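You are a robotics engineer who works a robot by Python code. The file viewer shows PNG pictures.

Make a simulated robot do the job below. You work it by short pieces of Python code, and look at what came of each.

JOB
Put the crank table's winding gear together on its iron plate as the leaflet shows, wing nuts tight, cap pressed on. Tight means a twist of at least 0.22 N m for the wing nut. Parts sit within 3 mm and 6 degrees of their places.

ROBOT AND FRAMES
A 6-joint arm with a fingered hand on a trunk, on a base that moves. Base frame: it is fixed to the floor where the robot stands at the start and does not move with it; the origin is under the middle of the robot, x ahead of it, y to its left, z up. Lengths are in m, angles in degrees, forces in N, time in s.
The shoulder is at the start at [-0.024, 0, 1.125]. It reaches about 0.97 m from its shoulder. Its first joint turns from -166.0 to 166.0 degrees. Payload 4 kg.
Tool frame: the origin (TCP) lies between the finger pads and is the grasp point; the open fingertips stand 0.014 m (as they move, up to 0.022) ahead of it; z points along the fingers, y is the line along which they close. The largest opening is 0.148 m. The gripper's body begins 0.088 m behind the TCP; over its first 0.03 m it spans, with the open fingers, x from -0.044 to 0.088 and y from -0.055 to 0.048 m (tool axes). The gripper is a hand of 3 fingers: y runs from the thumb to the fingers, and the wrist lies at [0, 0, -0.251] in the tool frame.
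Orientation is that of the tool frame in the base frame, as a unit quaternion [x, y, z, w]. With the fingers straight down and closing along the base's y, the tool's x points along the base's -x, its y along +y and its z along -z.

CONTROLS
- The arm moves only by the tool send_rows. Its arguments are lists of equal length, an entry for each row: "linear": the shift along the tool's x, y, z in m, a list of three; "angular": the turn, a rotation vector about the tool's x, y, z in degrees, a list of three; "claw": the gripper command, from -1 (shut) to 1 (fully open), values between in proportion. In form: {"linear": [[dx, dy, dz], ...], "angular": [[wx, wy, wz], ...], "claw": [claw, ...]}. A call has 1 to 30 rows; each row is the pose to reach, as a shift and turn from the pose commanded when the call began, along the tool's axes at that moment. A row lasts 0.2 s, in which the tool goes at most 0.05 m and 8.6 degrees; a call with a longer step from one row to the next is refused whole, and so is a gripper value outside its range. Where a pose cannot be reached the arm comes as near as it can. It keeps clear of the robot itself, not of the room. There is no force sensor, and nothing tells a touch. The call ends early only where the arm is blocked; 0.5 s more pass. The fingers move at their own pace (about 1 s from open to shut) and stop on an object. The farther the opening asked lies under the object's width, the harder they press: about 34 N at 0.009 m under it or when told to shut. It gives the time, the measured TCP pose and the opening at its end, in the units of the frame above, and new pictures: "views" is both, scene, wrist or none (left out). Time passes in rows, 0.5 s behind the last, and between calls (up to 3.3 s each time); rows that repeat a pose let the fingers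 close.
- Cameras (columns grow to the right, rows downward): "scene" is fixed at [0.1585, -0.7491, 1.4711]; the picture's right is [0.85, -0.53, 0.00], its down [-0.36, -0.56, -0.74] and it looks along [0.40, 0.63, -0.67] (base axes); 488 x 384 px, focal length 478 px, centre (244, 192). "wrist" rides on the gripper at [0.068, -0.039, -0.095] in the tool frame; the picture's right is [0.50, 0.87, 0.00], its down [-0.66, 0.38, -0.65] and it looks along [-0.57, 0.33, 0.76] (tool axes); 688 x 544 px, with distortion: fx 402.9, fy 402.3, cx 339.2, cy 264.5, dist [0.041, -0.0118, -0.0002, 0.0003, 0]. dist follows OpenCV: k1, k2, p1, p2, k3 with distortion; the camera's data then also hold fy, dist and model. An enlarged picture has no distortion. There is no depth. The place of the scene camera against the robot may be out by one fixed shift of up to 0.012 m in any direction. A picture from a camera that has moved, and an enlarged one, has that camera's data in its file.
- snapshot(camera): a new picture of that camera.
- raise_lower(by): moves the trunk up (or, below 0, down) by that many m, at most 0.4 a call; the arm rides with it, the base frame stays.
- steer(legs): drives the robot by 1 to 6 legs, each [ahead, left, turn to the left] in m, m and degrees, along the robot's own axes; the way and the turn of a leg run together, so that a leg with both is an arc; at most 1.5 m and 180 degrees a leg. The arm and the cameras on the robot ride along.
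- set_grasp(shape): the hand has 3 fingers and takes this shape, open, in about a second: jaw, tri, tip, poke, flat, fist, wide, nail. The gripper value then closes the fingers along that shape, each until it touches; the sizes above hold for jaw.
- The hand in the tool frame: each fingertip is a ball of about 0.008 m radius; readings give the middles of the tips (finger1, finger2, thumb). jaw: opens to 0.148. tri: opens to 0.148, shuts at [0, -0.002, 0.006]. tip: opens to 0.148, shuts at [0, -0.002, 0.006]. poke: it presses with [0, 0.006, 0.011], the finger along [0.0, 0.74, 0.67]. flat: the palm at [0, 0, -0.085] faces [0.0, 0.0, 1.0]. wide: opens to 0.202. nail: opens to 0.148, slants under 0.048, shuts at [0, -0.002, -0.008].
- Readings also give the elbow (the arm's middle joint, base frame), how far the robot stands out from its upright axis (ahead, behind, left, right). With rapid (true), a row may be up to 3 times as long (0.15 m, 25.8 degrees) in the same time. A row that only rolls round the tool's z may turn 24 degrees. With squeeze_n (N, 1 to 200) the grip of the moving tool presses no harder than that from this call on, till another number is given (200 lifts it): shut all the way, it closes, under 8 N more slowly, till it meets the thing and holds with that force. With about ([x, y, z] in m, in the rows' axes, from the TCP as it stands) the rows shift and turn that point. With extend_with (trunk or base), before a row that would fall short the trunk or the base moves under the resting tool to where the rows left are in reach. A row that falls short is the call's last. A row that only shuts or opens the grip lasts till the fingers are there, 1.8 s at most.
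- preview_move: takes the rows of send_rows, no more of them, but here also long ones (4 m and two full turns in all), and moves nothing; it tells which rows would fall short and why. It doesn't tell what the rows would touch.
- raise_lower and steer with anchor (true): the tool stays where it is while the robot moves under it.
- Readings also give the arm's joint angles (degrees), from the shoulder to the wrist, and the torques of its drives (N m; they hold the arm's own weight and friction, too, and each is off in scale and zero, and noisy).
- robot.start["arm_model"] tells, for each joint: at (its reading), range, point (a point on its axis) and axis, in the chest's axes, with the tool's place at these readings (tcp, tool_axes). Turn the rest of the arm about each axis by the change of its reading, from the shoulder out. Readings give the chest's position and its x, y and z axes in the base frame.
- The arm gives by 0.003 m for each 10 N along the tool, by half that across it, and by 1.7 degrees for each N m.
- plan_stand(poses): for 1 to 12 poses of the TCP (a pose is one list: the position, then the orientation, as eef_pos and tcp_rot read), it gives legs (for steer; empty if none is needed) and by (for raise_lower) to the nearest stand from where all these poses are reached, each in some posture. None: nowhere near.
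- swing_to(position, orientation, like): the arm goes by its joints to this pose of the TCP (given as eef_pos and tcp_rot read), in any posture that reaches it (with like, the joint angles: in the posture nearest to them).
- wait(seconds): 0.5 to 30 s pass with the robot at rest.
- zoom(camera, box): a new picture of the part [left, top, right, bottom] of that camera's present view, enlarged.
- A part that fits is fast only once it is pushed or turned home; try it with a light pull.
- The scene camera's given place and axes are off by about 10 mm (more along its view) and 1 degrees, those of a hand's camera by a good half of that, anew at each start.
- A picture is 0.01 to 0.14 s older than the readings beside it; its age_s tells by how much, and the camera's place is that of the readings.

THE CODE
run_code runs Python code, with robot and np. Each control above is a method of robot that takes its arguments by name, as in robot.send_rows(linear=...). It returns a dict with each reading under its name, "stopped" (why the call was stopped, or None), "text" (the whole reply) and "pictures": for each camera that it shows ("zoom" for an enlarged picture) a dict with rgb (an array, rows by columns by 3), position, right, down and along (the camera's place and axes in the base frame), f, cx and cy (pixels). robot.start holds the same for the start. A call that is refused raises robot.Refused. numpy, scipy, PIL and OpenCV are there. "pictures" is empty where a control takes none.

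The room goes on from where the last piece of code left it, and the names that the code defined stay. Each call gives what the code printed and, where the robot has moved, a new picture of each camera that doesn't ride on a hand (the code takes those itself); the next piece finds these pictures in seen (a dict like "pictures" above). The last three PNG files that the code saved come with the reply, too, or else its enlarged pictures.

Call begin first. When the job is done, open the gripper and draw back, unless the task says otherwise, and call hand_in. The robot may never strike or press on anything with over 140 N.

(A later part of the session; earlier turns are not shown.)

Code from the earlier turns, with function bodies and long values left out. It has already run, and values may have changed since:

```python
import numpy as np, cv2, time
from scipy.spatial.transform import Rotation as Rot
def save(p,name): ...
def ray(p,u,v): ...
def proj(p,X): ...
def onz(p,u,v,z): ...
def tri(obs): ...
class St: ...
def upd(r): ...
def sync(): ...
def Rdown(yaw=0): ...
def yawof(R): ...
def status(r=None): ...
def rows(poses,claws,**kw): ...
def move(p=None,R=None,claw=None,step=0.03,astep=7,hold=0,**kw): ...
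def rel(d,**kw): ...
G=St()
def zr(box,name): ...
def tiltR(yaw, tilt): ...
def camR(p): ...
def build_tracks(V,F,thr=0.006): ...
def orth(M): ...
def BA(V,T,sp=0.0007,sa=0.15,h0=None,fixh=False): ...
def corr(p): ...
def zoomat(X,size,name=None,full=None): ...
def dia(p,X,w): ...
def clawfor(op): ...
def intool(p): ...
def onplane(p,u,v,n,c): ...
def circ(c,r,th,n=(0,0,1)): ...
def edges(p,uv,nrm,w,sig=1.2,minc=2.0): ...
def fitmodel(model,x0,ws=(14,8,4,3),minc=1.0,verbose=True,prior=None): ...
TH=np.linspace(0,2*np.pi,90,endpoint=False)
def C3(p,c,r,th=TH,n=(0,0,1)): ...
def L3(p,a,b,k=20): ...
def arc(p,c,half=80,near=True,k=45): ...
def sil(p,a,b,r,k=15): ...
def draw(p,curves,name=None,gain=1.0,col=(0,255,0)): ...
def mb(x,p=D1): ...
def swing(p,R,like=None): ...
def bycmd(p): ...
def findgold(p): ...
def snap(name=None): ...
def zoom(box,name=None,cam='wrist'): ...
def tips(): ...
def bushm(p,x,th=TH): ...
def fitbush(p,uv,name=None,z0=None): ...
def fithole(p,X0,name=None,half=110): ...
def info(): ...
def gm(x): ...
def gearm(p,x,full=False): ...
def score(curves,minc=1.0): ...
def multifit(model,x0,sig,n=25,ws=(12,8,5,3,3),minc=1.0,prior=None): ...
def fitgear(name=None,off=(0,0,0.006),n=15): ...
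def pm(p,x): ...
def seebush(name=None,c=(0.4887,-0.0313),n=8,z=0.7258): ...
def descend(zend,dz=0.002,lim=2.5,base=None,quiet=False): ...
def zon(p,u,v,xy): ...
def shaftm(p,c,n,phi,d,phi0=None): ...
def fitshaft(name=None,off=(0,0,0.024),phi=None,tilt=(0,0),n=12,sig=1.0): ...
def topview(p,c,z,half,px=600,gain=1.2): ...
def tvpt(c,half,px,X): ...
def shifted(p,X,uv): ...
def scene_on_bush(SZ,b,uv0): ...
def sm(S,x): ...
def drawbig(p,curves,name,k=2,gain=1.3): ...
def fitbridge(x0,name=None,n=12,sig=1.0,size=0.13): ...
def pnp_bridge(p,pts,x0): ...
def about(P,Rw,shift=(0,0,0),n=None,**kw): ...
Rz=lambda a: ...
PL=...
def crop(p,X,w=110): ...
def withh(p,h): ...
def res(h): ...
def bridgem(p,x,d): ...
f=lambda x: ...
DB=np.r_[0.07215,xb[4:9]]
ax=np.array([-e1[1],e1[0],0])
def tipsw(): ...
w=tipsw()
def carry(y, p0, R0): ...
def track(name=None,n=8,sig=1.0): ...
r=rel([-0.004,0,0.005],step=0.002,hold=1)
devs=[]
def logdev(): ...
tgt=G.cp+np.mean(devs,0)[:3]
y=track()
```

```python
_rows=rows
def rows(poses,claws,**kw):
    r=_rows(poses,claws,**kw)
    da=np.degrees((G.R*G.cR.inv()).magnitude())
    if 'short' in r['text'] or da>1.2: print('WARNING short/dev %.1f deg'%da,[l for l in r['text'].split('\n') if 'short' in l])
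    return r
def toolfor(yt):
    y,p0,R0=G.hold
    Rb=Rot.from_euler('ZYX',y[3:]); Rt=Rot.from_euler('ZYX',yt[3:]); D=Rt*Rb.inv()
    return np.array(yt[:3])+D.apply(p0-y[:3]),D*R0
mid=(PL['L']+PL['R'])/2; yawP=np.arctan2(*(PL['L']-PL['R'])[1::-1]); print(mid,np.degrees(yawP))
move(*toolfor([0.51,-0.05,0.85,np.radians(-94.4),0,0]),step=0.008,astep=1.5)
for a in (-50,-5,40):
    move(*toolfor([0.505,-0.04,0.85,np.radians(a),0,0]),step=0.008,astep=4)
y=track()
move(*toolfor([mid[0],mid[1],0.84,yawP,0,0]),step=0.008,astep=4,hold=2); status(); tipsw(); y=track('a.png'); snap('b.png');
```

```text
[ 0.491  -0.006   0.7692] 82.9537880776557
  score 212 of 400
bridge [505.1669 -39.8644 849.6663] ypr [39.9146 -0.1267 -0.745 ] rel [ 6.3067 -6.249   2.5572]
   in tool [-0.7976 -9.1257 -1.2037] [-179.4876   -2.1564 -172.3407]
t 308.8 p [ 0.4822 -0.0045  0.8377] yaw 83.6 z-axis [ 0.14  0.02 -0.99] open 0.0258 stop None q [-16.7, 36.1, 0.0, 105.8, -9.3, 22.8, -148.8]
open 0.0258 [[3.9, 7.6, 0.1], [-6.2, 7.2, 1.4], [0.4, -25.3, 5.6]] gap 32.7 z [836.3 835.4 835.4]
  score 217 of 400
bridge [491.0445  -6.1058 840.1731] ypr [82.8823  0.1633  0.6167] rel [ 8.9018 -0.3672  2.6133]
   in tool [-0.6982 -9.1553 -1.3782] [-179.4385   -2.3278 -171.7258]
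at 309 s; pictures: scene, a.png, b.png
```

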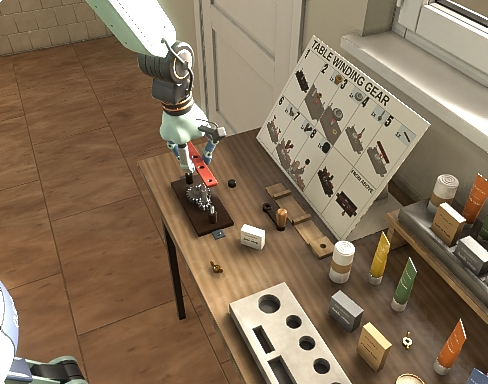

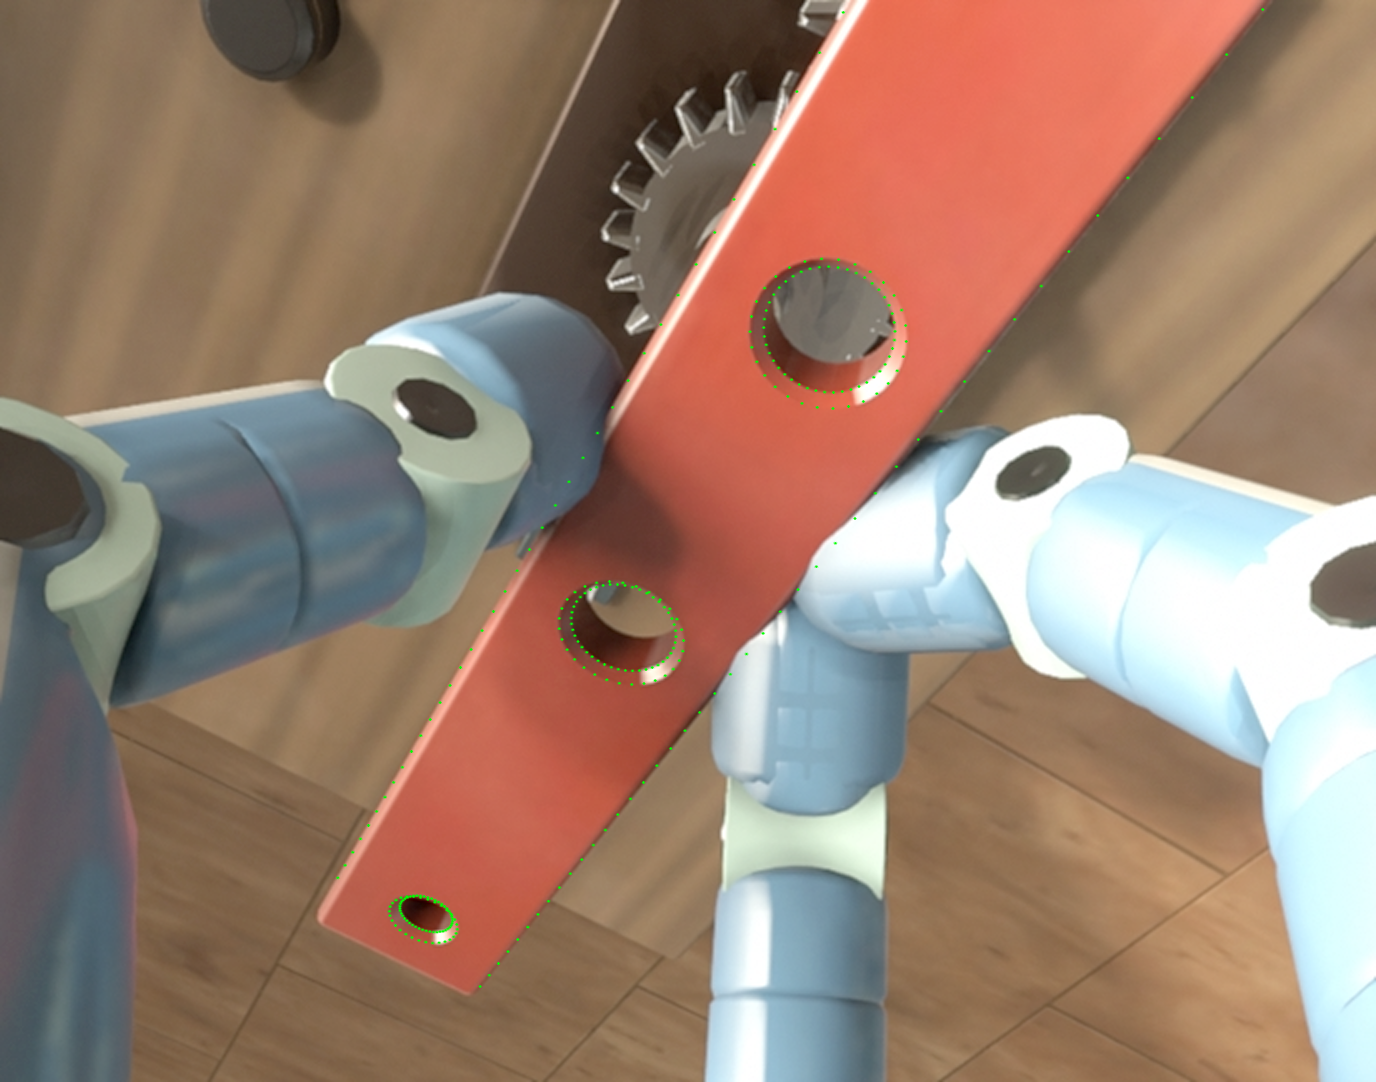

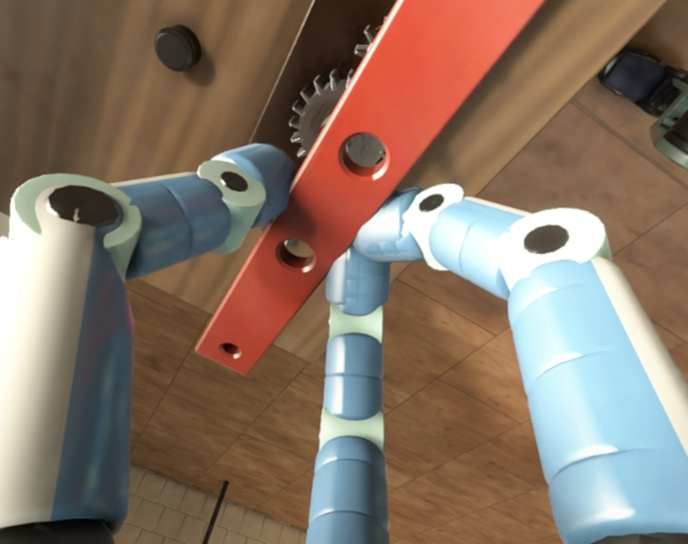

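```python
move(*toolfor([mid[0],mid[1],0.808,yawP,0,0]),step=0.006,astep=1,hold=1); info()
base=G.last['joint torques'][1]
descend(G.cp[2]-0.011,0.003,1.5,base=base)
y=track('a.png')
pz=zoomat([0.488,-0.0305,0.797],0.035); 
draw(pz,bridgem(pz,y,DB)+[C3(pz,[0.48804,-0.03036,0.7961],0.0025)],'b.png')
z_=zoom([170,150,240,225],cam='scene'); save(cv2.resize(z_['rgb'],None,fx=2,fy=2,interpolation=cv2.INTER_CUBIC),'c.png')
```

```text
cmd z 0.8053 dev [ 1.   0.1 -0.7] dyaw 0.29 tq [0.52, -24.51, -0.07, -4.1, 0.06, -0.32, -0.16] tip r [ 8.5  9.5 25.3] z [0.1 1.4 5.6]
cmd z 0.8023 dev [ 1.3  0.5 -0.8] dyaw 0.29 tq [0.22, -23.79, 0.15, -4.46, -0.03, -0.32, -0.1] tip r [ 8.5  9.5 25.3] z [0.1 1.4 5.6]
cmd z 0.7993 dev [-0.6  1.3 -0.3] dyaw 0.29 tq [0.02, -24.06, -0.08, -4.58, -0.03, -0.34, -0.08] tip r [ 8.5  9.5 25.3] z [0.1 1.4 5.6]
cmd z 0.7963 dev [-0.5  0.3 -0.6] dyaw 0.29 tq [0.4, -24.58, 0.14, -4.13, -0.02, -0.26, -0.11] tip r [ 8.5  9.5 25.3] z [0.1 1.4 5.6]
cmd z 0.7943 dev [ 0.2  0.7 -0.3] dyaw 0.29 tq [-0.35, -24.55, -0.08, -3.99, -0.05, -0.34, -0.08] tip r [ 8.5  9.5 25.3] z [0.1 1.4 5.6]
  score 239 of 400
bridge [491.0665  -6.0594 797.1247] ypr [82.9941  0.0607  0.0623] rel [ 8.8893 -0.4194  2.8355]
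   in tool [-0.6457 -9.1961 -1.5003] [-179.4872   -2.3821 -171.6615]
at 313 s; pictures: scene, a.png, b.png, c.png
```

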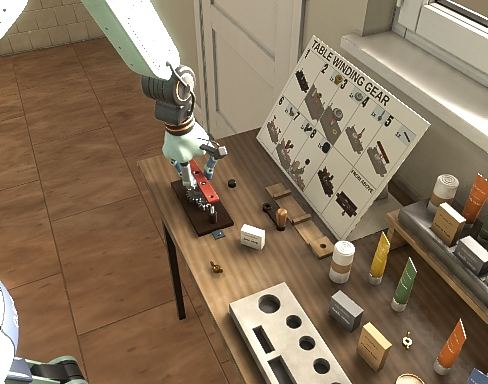

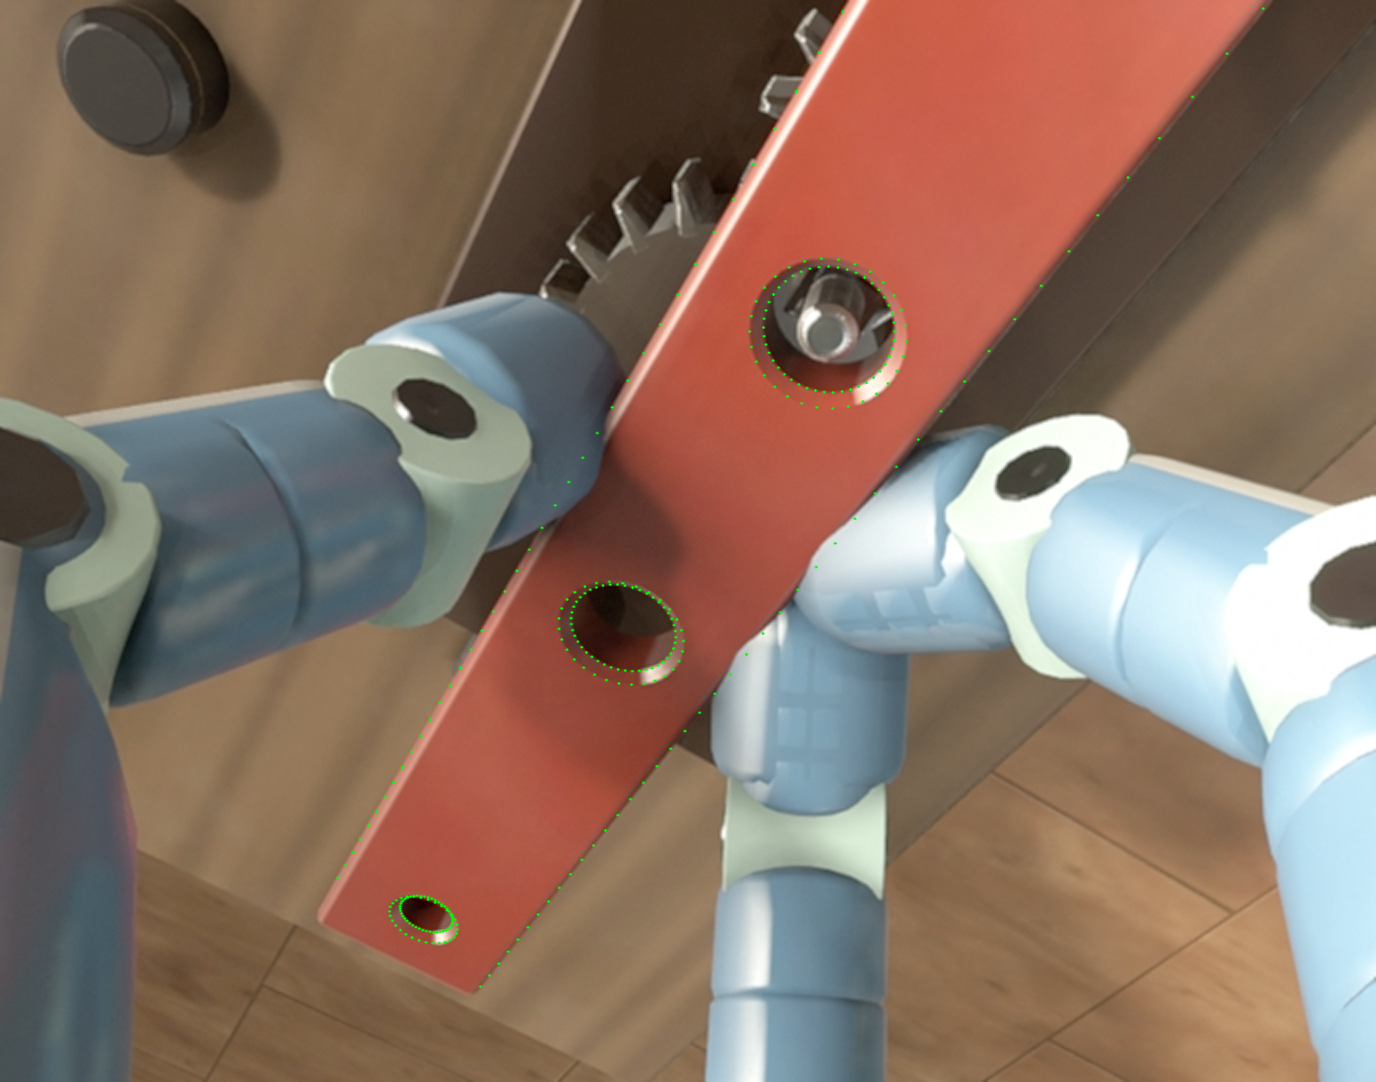

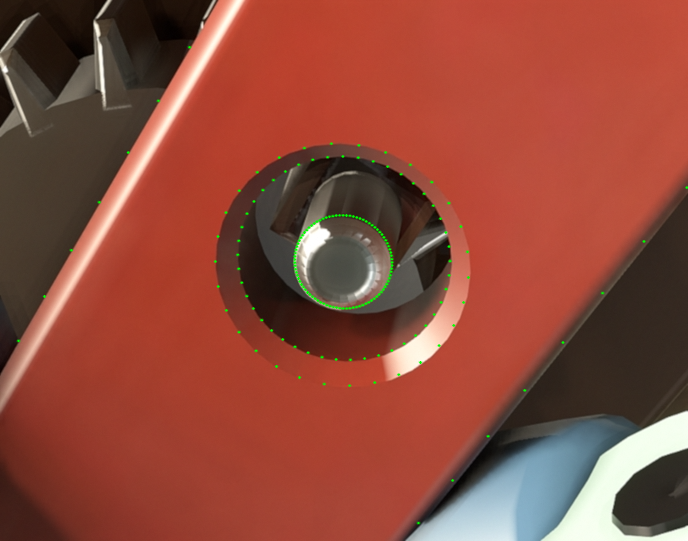

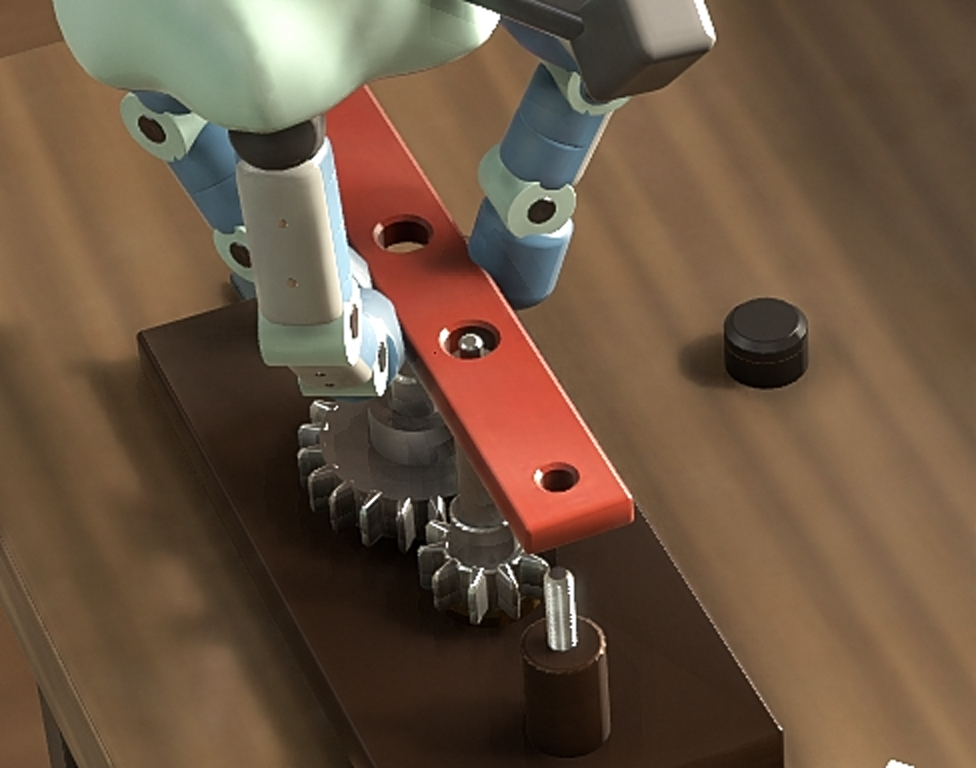

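```python
ok=descend(0.7742,0.002,1.5,base=-24.3)
y=track('a.png')
z_=zoom([170,150,240,225],cam='scene'); save(cv2.resize(z_['rgb'],None,fx=2,fy=2,interpolation=cv2.INTER_CUBIC),'c.png')
```

```text
cmd z 0.7923 dev [ 0.7  0.2 -1.3] dyaw 0.29 tq [0.31, -24.33, -0.17, -4.2, -0.02, -0.37, -0.09] tip r [ 8.5  9.5 25.3] z [0.1 1.4 5.6]
cmd z 0.7903 dev [ 0.7  0.1 -0.2] dyaw 0.29 tq [0.34, -24.6, 0.2, -4.03, 0.02, -0.34, -0.09] tip r [ 8.5  9.5 25.3] z [0.1 1.4 5.6]
cmd z 0.7883 dev [0.2 0.2 0.3] dyaw 0.29 tq [0.25, -24.58, 0.06, -4.31, -0.04, -0.32, -0.1] tip r [ 8.5  9.5 25.3] z [0.1 1.4 5.6]
cmd z 0.7863 dev [ 0.2  0.1 -0.2] dyaw 0.29 tq [0.42, -24.58, 0.12, -3.88, 0.01, -0.34, -0.08] tip r [ 8.5  9.5 25.3] z [0.1 1.4 5.6]
cmd z 0.7843 dev [0.5 0.3 0.9] dyaw 0.29 tq [0.11, -24.54, 0.0, -4.11, -0.02, -0.3, -0.06] tip r [ 8.5  9.5 25.3] z [0.1 1.4 5.6]
cmd z 0.7823 dev [-0.3  0.7 -1. ] dyaw 0.29 tq [0.29, -24.71, 0.12, -3.99, -0.01, -0.34, -0.08] tip r [ 8.5  9.5 25.3] z [0.1 1.4 5.6]
cmd z 0.7803 dev [ 0.4  1.3 -1.4] dyaw 0.29 tq [0.37, -24.36, 0.18, -3.96, 0.01, -0.34, -0.17] tip r [ 8.5  9.5 25.3] z [0.1 1.4 5.6]
cmd z 0.7783 dev [ 1.4 -0.1 -1.1] dyaw 0.29 tq [0.33, -24.69, 0.04, -4.05, -0.02, -0.35, -0.06] tip r [ 8.5  9.5 25.3] z [0.1 1.4 5.6]
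cmd z 0.7763 dev [ 0.  -0.2 -0.8] dyaw 0.29 tq [0.07, -24.58, -0.09, -4.01, -0.04, -0.29, -0.08] tip r [ 8.5  9.5 25.3] z [0.1 1.4 5.6]
cmd z 0.7743 dev [ 0.7  0.5 -0.4] dyaw 0.29 tq [0.31, -24.45, 0.15, -4.02, -0.03, -0.27, -0.07] tip r [ 8.5  9.5 25.3] z [0.1 1.4 5.6]
cmd z 0.7742 dev [ 0.   1.1 -1.2] dyaw 0.29 tq [0.32, -24.48, 0.13, -4.29, 0.0, -0.31, -0.09] tip r [ 8.5  9.5 25.3] z [0.1 1.4 5.6]
  score 212 of 400
bridge [491.0494  -6.031  776.9255] ypr [83.0179 -0.0516 -0.2122] rel [ 8.8723 -0.391   2.7255]
   in tool [-0.6678 -9.1603 -1.3934] [-179.4946   -2.2675 -171.9357]
at 318 s; pictures: scene, a.png, c.png
```

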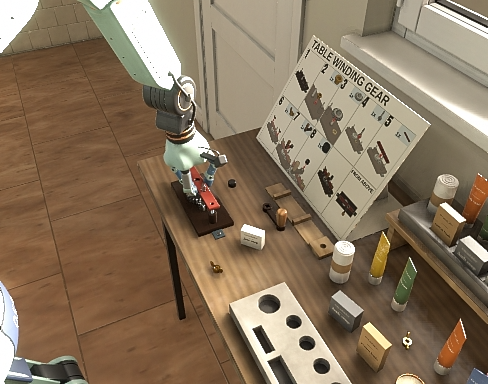

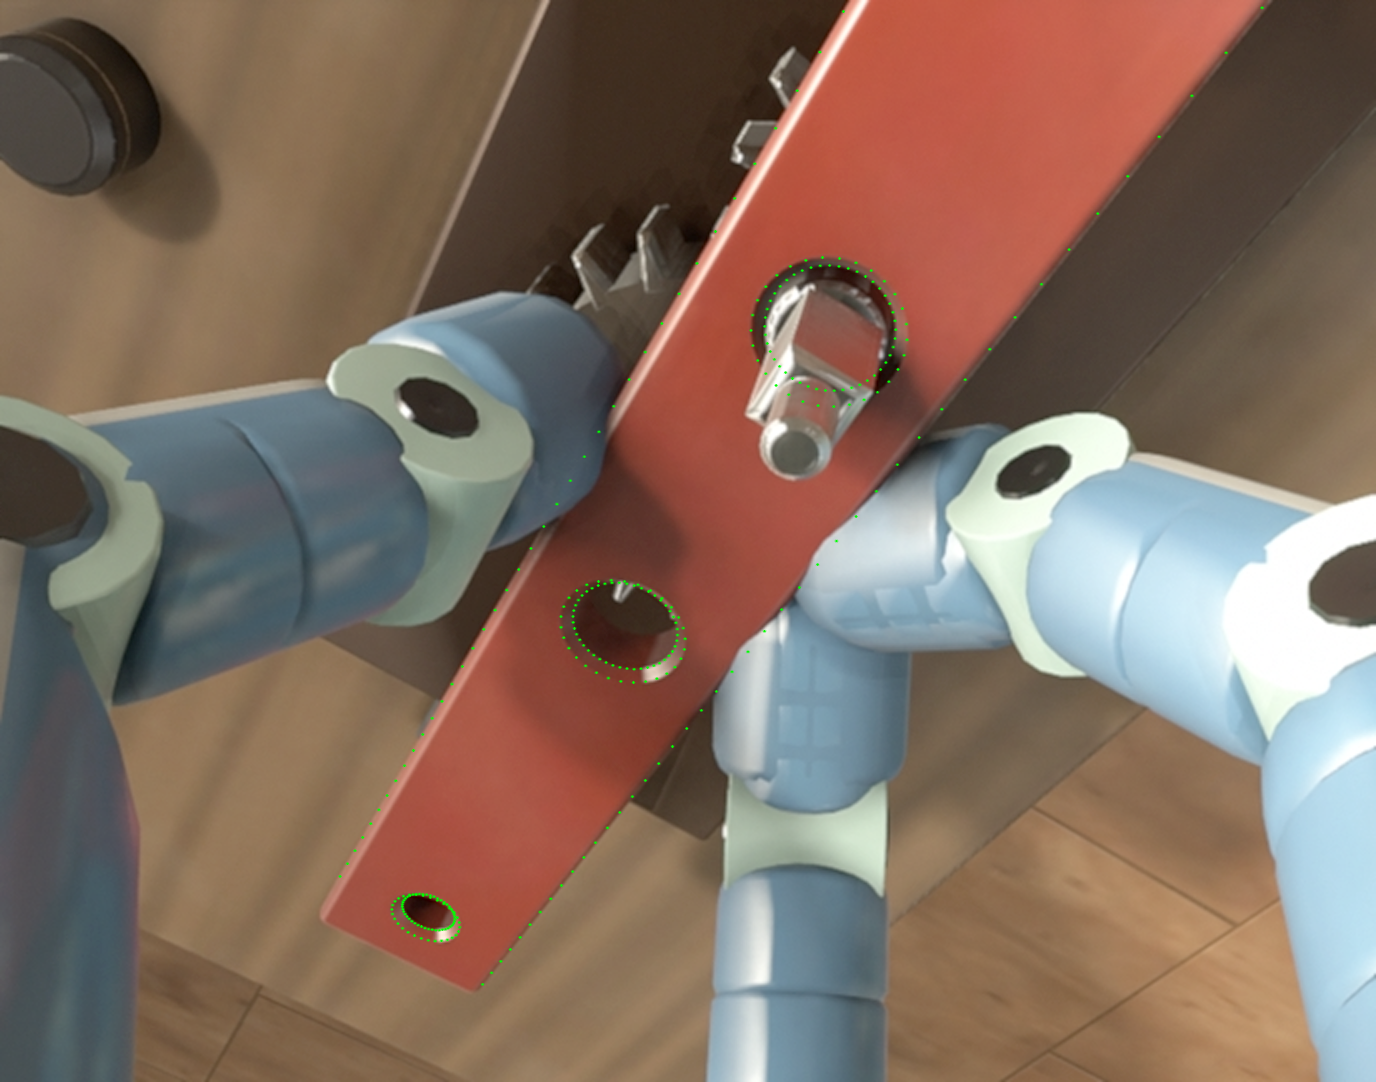

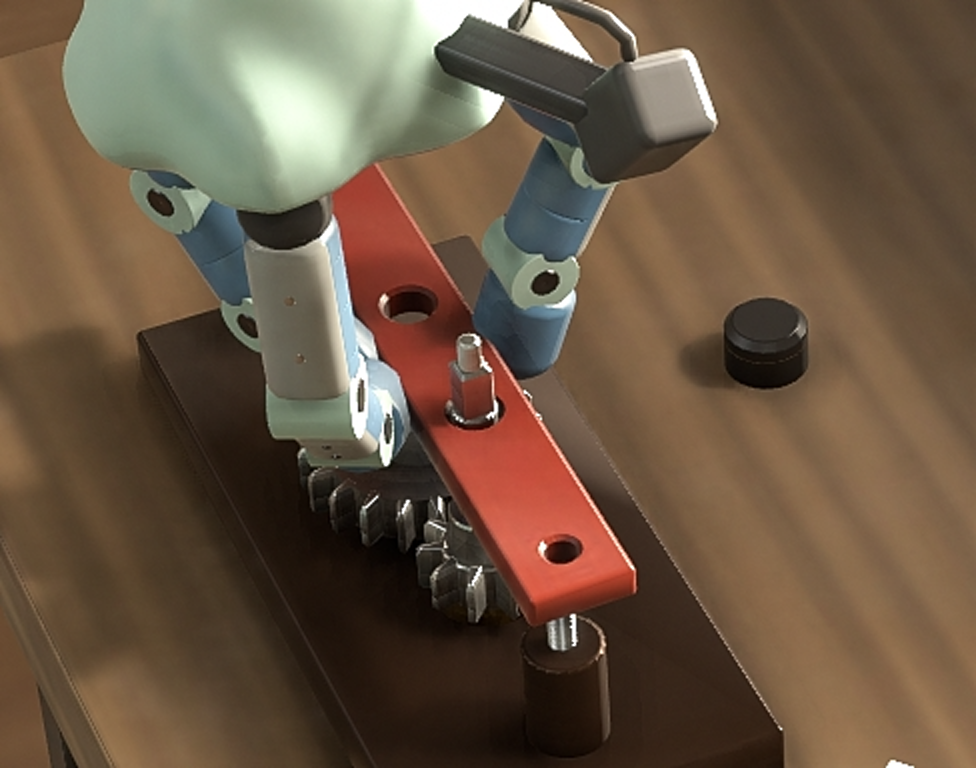

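```python
ok=descend(0.7495,0.0015,1.8,base=-24.5)
y=track('a.png')
z_=zoom([170,150,240,225],cam='scene'); save(cv2.resize(z_['rgb'],None,fx=2,fy=2,interpolation=cv2.INTER_CUBIC),'c.png')
```

```text
cmd z 0.7727 dev [ 1.2 -0.2 -0.6] dyaw 0.29 tq [0.15, -24.29, 0.14, -4.03, -0.07, -0.37, -0.1] tip r [ 8.5  9.5 25.3] z [0.1 1.4 5.6]
cmd z 0.7712 dev [ 1.1  0.1 -0.1] dyaw 0.28 tq [0.29, -24.96, 0.04, -3.96, -0.05, -0.32, -0.09] tip r [ 8.5  9.5 25.3] z [0.1 1.4 5.6]
cmd z 0.7697 dev [ 0.7  0.  -0.3] dyaw 0.28 tq [0.63, -24.34, -0.02, -3.96, -0.05, -0.19, -0.09] tip r [ 8.5  9.5 25.3] z [0.1 1.4 5.6]
cmd z 0.7682 dev [ 0.4 -0.5 -0.1] dyaw 0.28 tq [0.61, -24.72, -0.05, -3.89, 0.06, -0.34, -0.18] tip r [ 8.5  9.5 25.3] z [0.1 1.4 5.6]
cmd z 0.7667 dev [-0.5 -0.1  0.2] dyaw 0.21 tq [1.17, -24.58, -0.1, -3.21, -0.13, -0.08, -0.1] tip r [ 8.5  9.5 25.3] z [0.1 1.4 5.6]
cmd z 0.7652 dev [ 0.2 -0.4 -0.6] dyaw 0.21 tq [0.61, -24.52, -0.06, -3.7, -0.05, -0.3, -0.11] tip r [ 8.5  9.5 25.3] z [0.1 1.4 5.6]
cmd z 0.7637 dev [ 1.5  0.2 -1.1] dyaw 0.21 tq [0.6, -24.8, 0.03, -3.93, -0.06, -0.28, -0.09] tip r [ 8.5  9.5 25.3] z [0.1 1.4 5.6]
cmd z 0.7622 dev [-0.1 -0.2 -0.8] dyaw 0.21 tq [0.78, -24.22, -0.03, -3.26, -0.01, -0.26, -0.13] tip r [ 8.5  9.5 25.3] z [0.1 1.4 5.6]
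cmd z 0.7607 dev [ 0.5  0.2 -0.4] dyaw 0.29 tq [1.38, -23.74, 0.0, -2.04, 0.02, 0.18, -0.17] tip r [ 8.5  9.5 25.3] z [0.1 1.4 5.6]
cmd z 0.7592 dev [0.2 0.3 0.7] dyaw 0.29 tq [1.59, -23.57, 0.0, -2.73, -0.11, 0.29, -0.12] tip r [ 8.5  9.5 25.3] z [0.1 1.4 5.6]
cmd z 0.7577 dev [ 0.1  0.3 -0.2] dyaw 0.21 tq [1.69, -24.79, -0.07, -3.68, -0.24, -0.15, -0.08] tip r [ 8.5  9.5 25.3] z [0.1 1.4 5.6]
cmd z 0.7562 dev [ 0.7 -0.3 -2.8] dyaw 0.21 tq [0.99, -25.32, 0.03, -3.92, -0.14, -0.24, -0.06] tip r [ 8.5  9.5 25.3] z [0.1 1.4 5.6]
cmd z 0.7547 dev [ 0.7 -0.3  0.4] dyaw 0.21 tq [1.74, -25.27, -0.16, -3.94, -0.13, -0.34, -0.09] tip r [ 8.5  9.5 25.3] z [0.1 1.4 5.6]
cmd z 0.7532 dev [ 0.8 -0.5  1.7] dyaw 0.29 tq [3.13, -22.7, 0.09, -3.37, -0.28, -0.16, -0.14] tip r [ 8.5  9.5 25.3] z [0.1 1.4 5.6]
contact at cmd z 0.7532 dtq 1.80
  score 157 of 400
bridge [490.9447  -5.609  755.2074] ypr [82.9375 -0.5045 -1.6189] rel [8.7675 0.0311 2.0074]
   in tool [-1.0481 -8.9065 -0.6893] [-179.3497   -1.8309 -173.348 ]
at 326 s; pictures: scene, a.png, c.png
```

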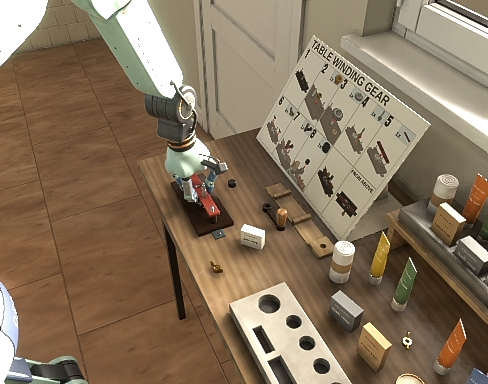

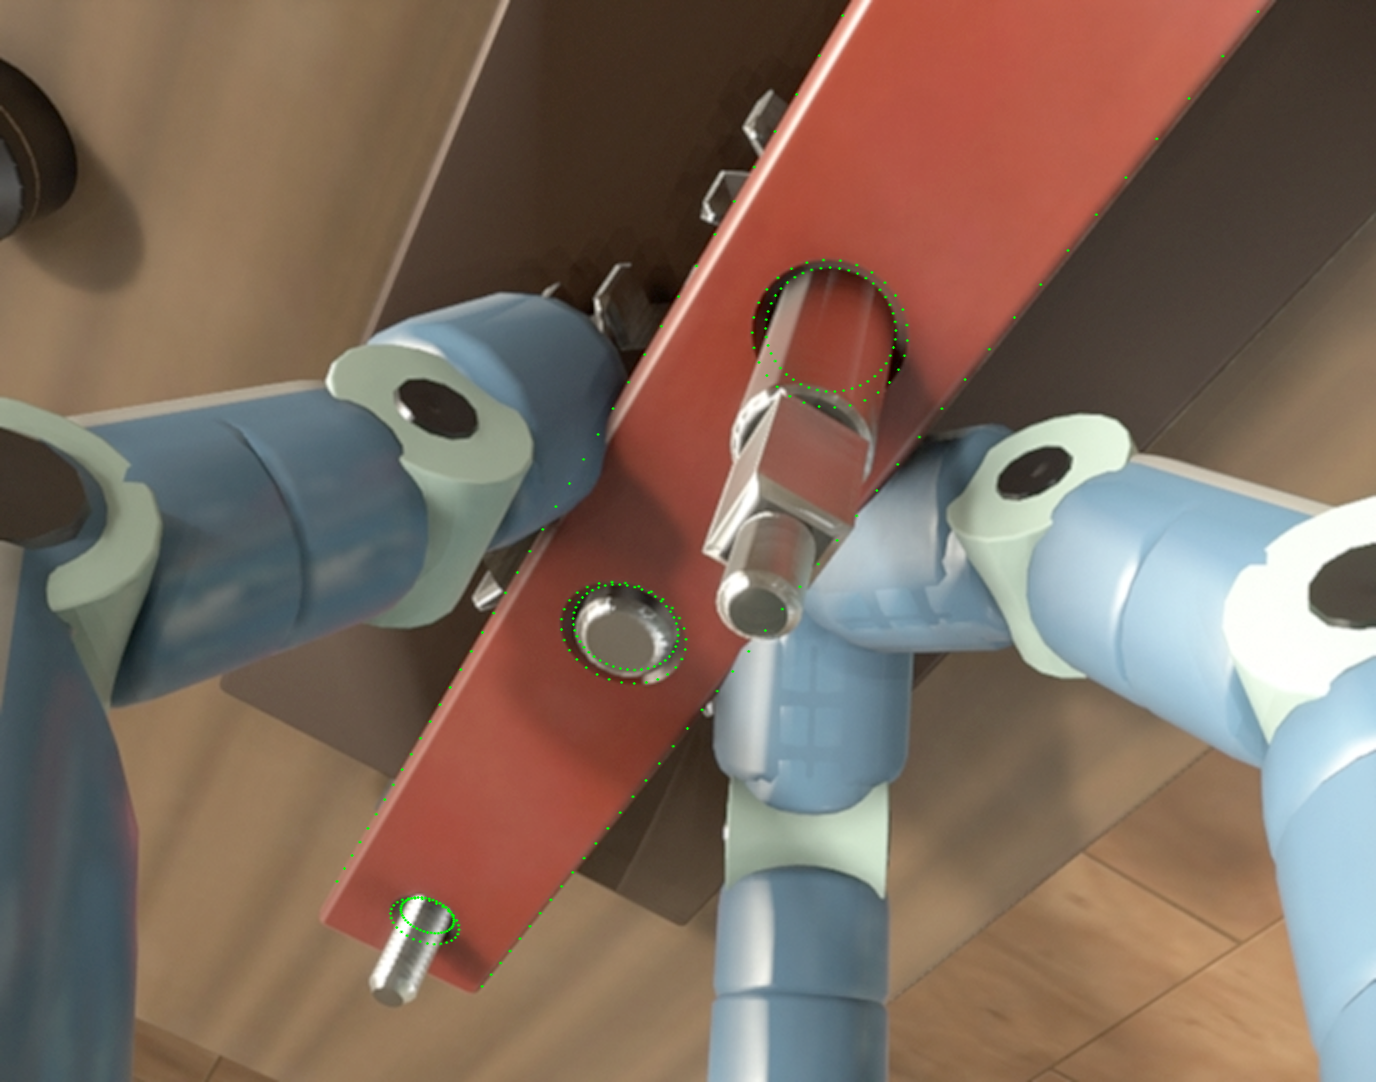

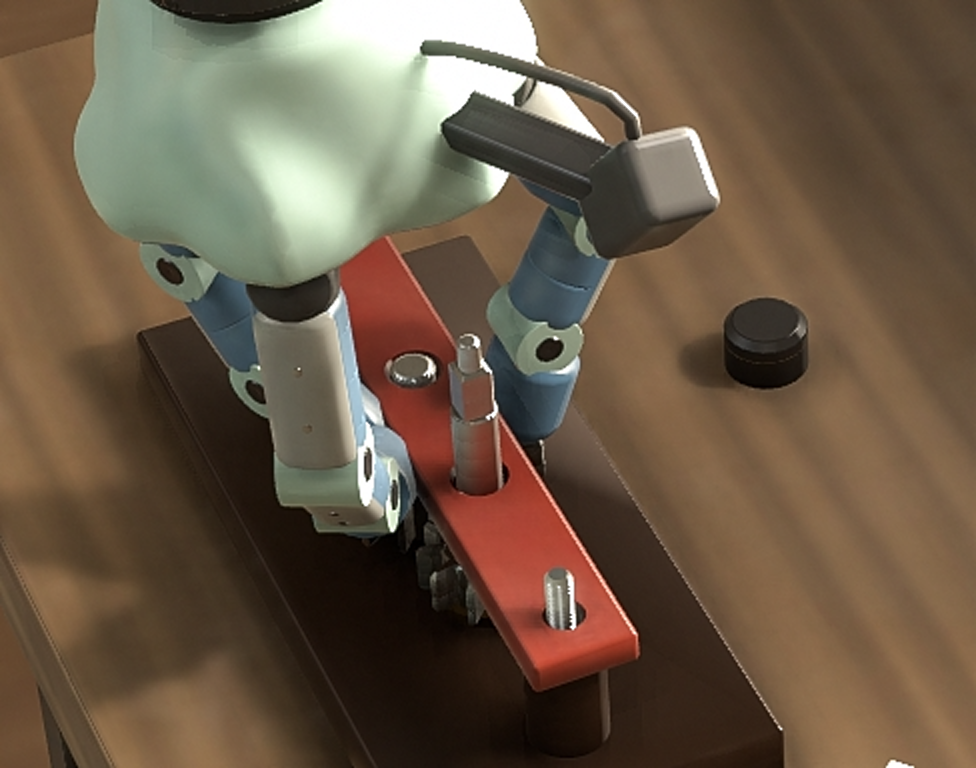

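```python
rel([0,0,0.0008]); move(claw=clawfor(0.048),hold=4); tipsw()
rel([0,0,0.03],step=0.006); rel([0,0,0.05],step=0.015)
move([0.47,-0.01,0.85],Rdown(-36.8),claw=1,hold=3); status()
y,p=fitbridge([mid[0],mid[1],0.7555,yawP,0,0],'a.png',n=15,size=0.19)
z_=zoom([170,160,240,230],cam='scene'); save(cv2.resize(z_['rgb'],None,fx=2,fy=2,interpolation=cv2.INTER_CUBIC),'b.png')
NV=[]
move([0.4275,-0.191,0.83],Rdown(-36.8),claw=clawfor(0.08))
for yw in (-96.8,-36.8,23.2):
    move([0.4275,-0.191,0.79],Rdown(yw),hold=3); NV.append(zoomat([0.4275,-0.191,0.718],0.05))
save(np.hstack([p['rgb'] for p in NV]),'c.png')
```

```text
open 0.0489 [[27.2, 15.3, 5.6], [-27.7, 16.2, 6.1], [0.5, -32.4, 6.3]] gap 48.1 z [745.2 746.7 752.4]
t 334.9 p [ 0.4696 -0.011   0.8479] yaw -36.7 z-axis [ 0.001 -0.004 -1.   ] open 0.1477 stop None q [-16.0, 36.5, 0.0, 101.2, -4.2, 34.7, -33.9]
  score 165 of 400
bridge [491.4531  -4.9654 758.274 ] ypr [83.3079  0.2598  1.773 ] rel [ 21.4531   5.0346 -91.726 ]
at 344 s; pictures: scene, a.png, b.png
```

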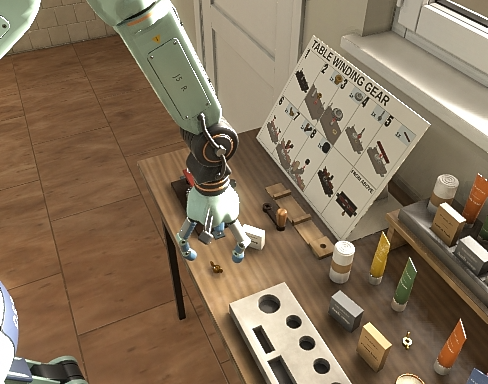

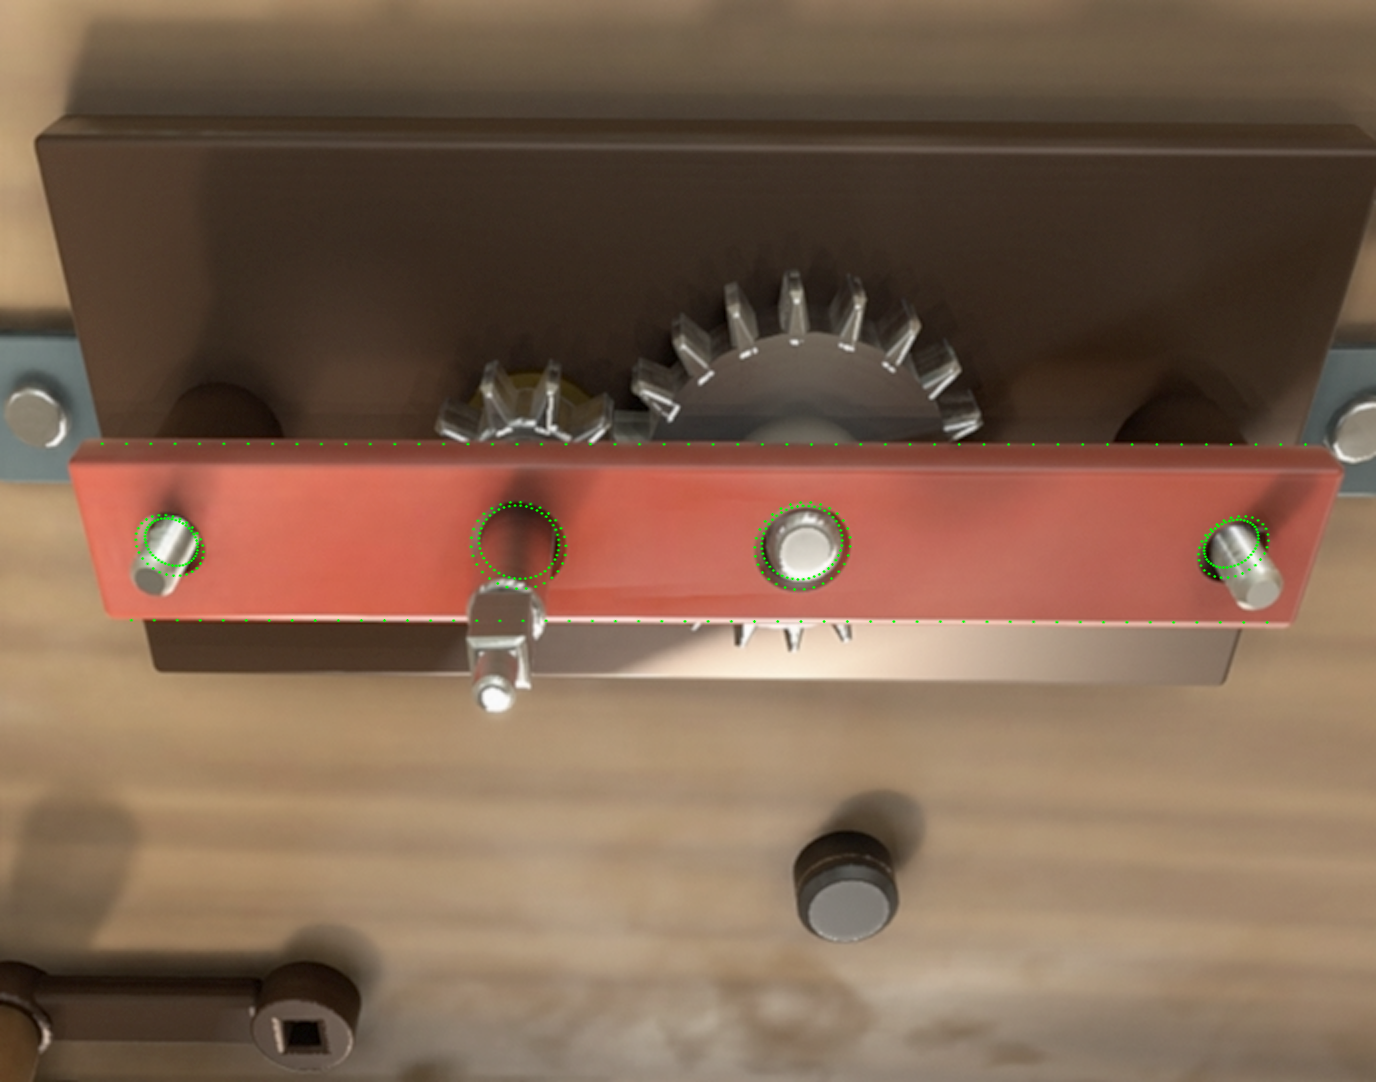

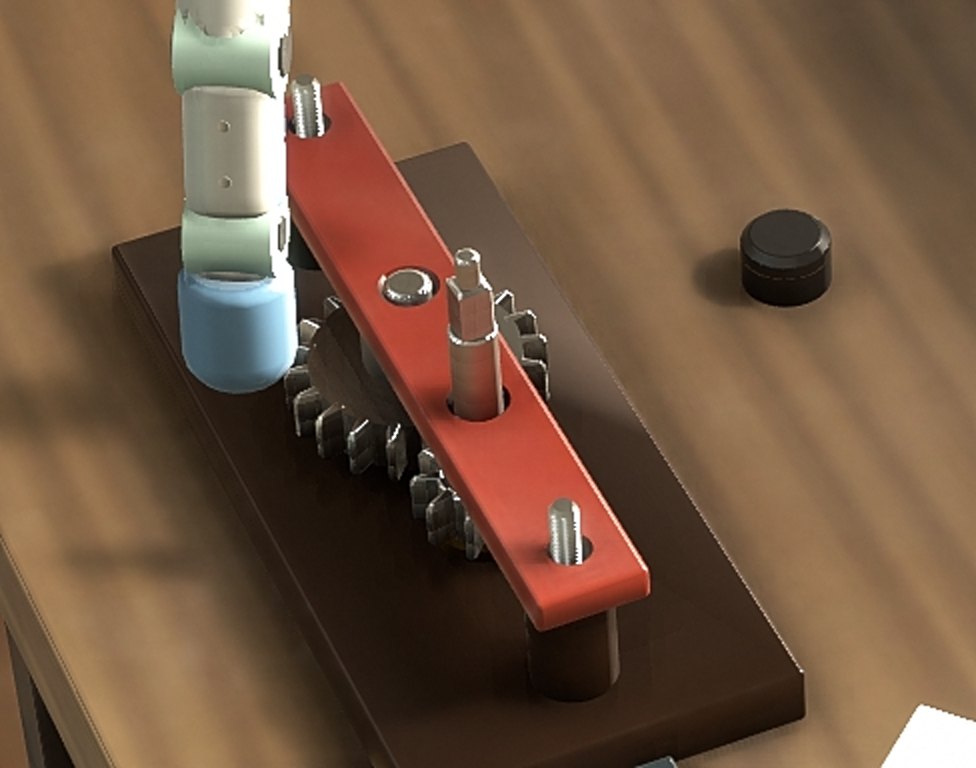

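View /workdir/runs/start0/c.png

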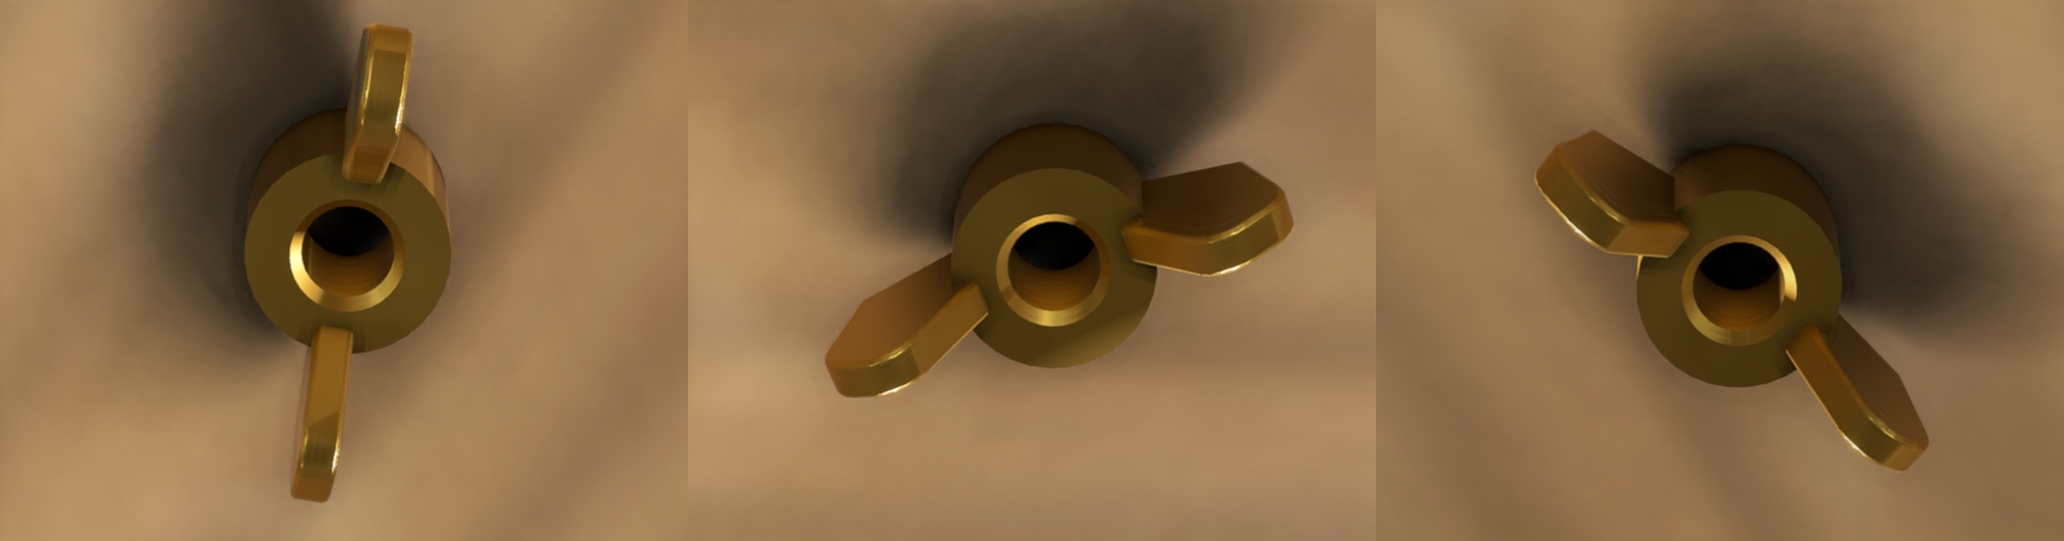

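```python
nuv=[(347.5,255),(1054-688,269),(1739-1376,290)]
Xn,res_=tri([(p,*uv) for p,uv in zip(NV,nuv)]); print(Xn,res_)
for nm,uvs in dict(wAtop=[(372,143),(1213-688,258),(1612-1376,238)],wBtop=[(321,447),(905-688,372),(1862-1376,440)],wAlow=[(388,30),(1243-688,166),(1592-1376,134)],wAin=[(365,180),(1128-688,245),(1683-1376,243)],wBend=[(311,497),(834-688,375),(1917-1376,455)],wAend=[(385,52),(1287-688,205),(1543-1376,168)]).items():
    X_,r_=tri([(p,*uv) for p,uv in zip(NV,uvs)]); d=X_-Xn; print(nm,'r %.1f az %.1f dz %.1f'%(np.hypot(*d[:2])*1000,np.degrees(np.arctan2(d[1],d[0])),d[2]*1000),r_*1000)
def nutm(p,c,n,d):
    n=np.array(n,float); n/=np.linalg.norm(n); c=np.array(c)
    return [C3(p,c,d[0],TH,n),C3(p,c,d[1],TH,n),C3(p,c-n*0.0008,d[2],TH,n),C3(p,c-n*d[3],d[0],arc(p,c,60),n)]
f=lambda x:sum([nutm(p,[x[2*i],x[2*i+1],Xn[2]],[0,0,1],x[6:]) for i,p in enumerate(NV)],[])
x=multifit(f,[*np.ravel([onz(p,*uv,Xn[2])[:2] for p,uv in zip(NV,nuv)]),0.0075,0.0042,0.0034,0.008],[1e-4]*6+[1e-4]*3+[5e-4],n=8); print(x*1000); DN=x[6:].copy()
save(np.hstack([draw(p,f(x)) for p in NV[:2]]),'a.png')
```

```text
[ 0.427  -0.1894  0.7195] [0.     0.     0.0001]
wAtop r 7.7 az 28.3 dz -19.6 [5.8087 8.5495 7.3502]
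wBtop r 6.7 az -158.5 dz 32.5 [5.2522 6.0871 3.9827]
wAlow r 10.3 az 29.1 dz -45.0 [ 6.8041 11.1448  9.5961]
wAin r 3.9 az 26.9 dz -14.1 [2.5981 3.7671 2.7876]
wBend r 9.6 az -157.2 dz 39.6 [7.6769 8.263  5.3477]
wAend r 11.4 az 28.6 dz -37.0 [ 8.3767 13.8133 13.0057]
  score 860 of 945
[ 427.0857 -189.4599  427.194  -189.3966  427.0298 -189.3532    7.4451    4.1771    3.3504    9.0078]
at 344 s; pictures: a.png
```

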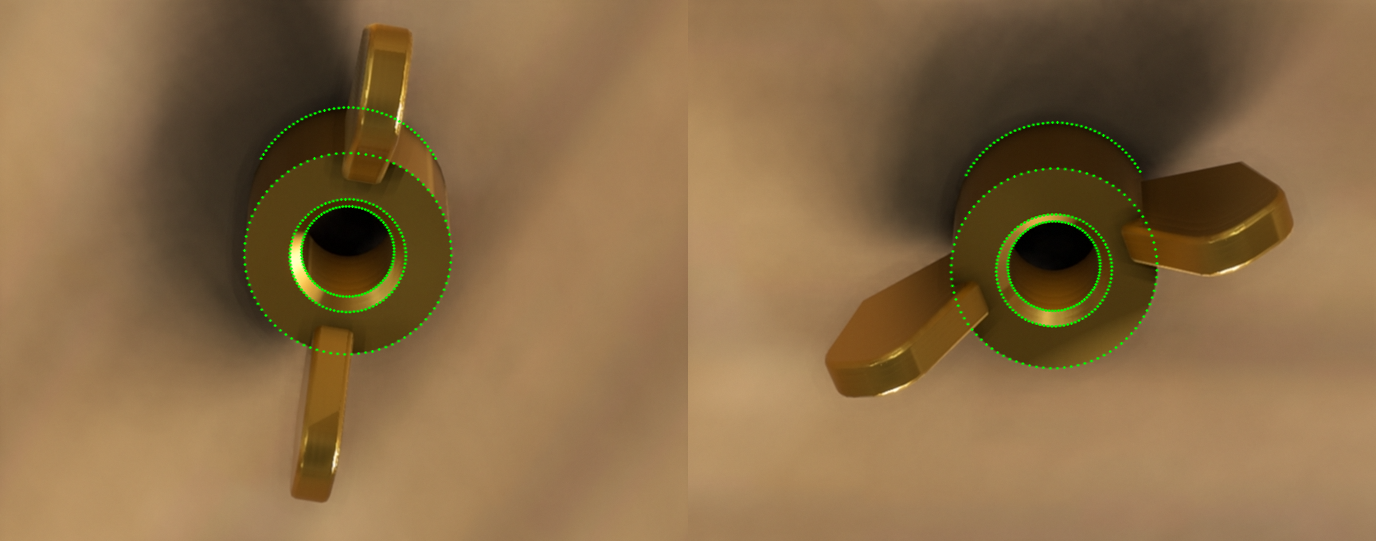

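```python
for nm,uvs in dict(wAtop=[(372,143),(1213-688,258),(1862-1376,440)],wBtop=[(321,447),(905-688,372),(1612-1376,238)],wAin=[(365,180),(1128-688,245),(1798-1376,340)],wBend=[(311,497),(834-688,375),(1543-1376,168)],wAend=[(385,52),(1287-688,205),(1917-1376,455)]).items():
    X_,r_=tri([(p,*uv) for p,uv in zip(NV,uvs)]); d=X_-Xn; print(nm,'r %.1f az %.1f dz %.1f'%(np.hypot(*d[:2])*1000,np.degrees(np.arctan2(d[1],d[0])),d[2]*1000),r_*1000)
# side view of the wing: rectify onto its plane
az=np.radians(106); e=np.array([np.cos(az),np.sin(az),0]); s_=np.array([-e[1],e[0],0])
p=NV[2]; g=np.arange(-22,22,0.05)/1000; hh=np.arange(12,-12,-0.05)/1000
def sideview(p):
    sg=np.sign(s_@(p['position']-Xn)); U,H=np.meshgrid(g,hh); P=Xn+sg*s_*0.0015+U[...,None]*e+H[...,None]*np.array([0,0,1.])
    uv=proj(p,P.reshape(-1,3)).reshape(*U.shape,2).astype(np.float32); im=cv2.remap(p['rgb'],uv[...,0],uv[...,1],cv2.INTER_CUBIC)
    im[::100]=(0,255,0); im[:,40::100]=(0,255,0); return im
save(sideview(NV[1]),'a.png')
move([0.4275,-0.16,0.86],Rdown(-36.8)); z_=zoom([200,250,232,280],'b.png',cam='scene')
```

```text
wAtop r 11.5 az 105.3 dz 9.0 [0.1052 0.2265 0.1804]
wBtop r 11.3 az -75.5 dz 8.0 [0.1051 0.1704 0.0876]
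wAin r 5.7 az 102.4 dz 0.2 [0.1599 0.0499 0.1643]
wBend r 17.1 az -75.1 dz 4.4 [0.0612 0.0907 0.1278]
wAend r 16.7 az 105.9 dz 5.7 [0.5707 0.6118 0.1039]
at 347 s; pictures: scene, a.png, b.png
```

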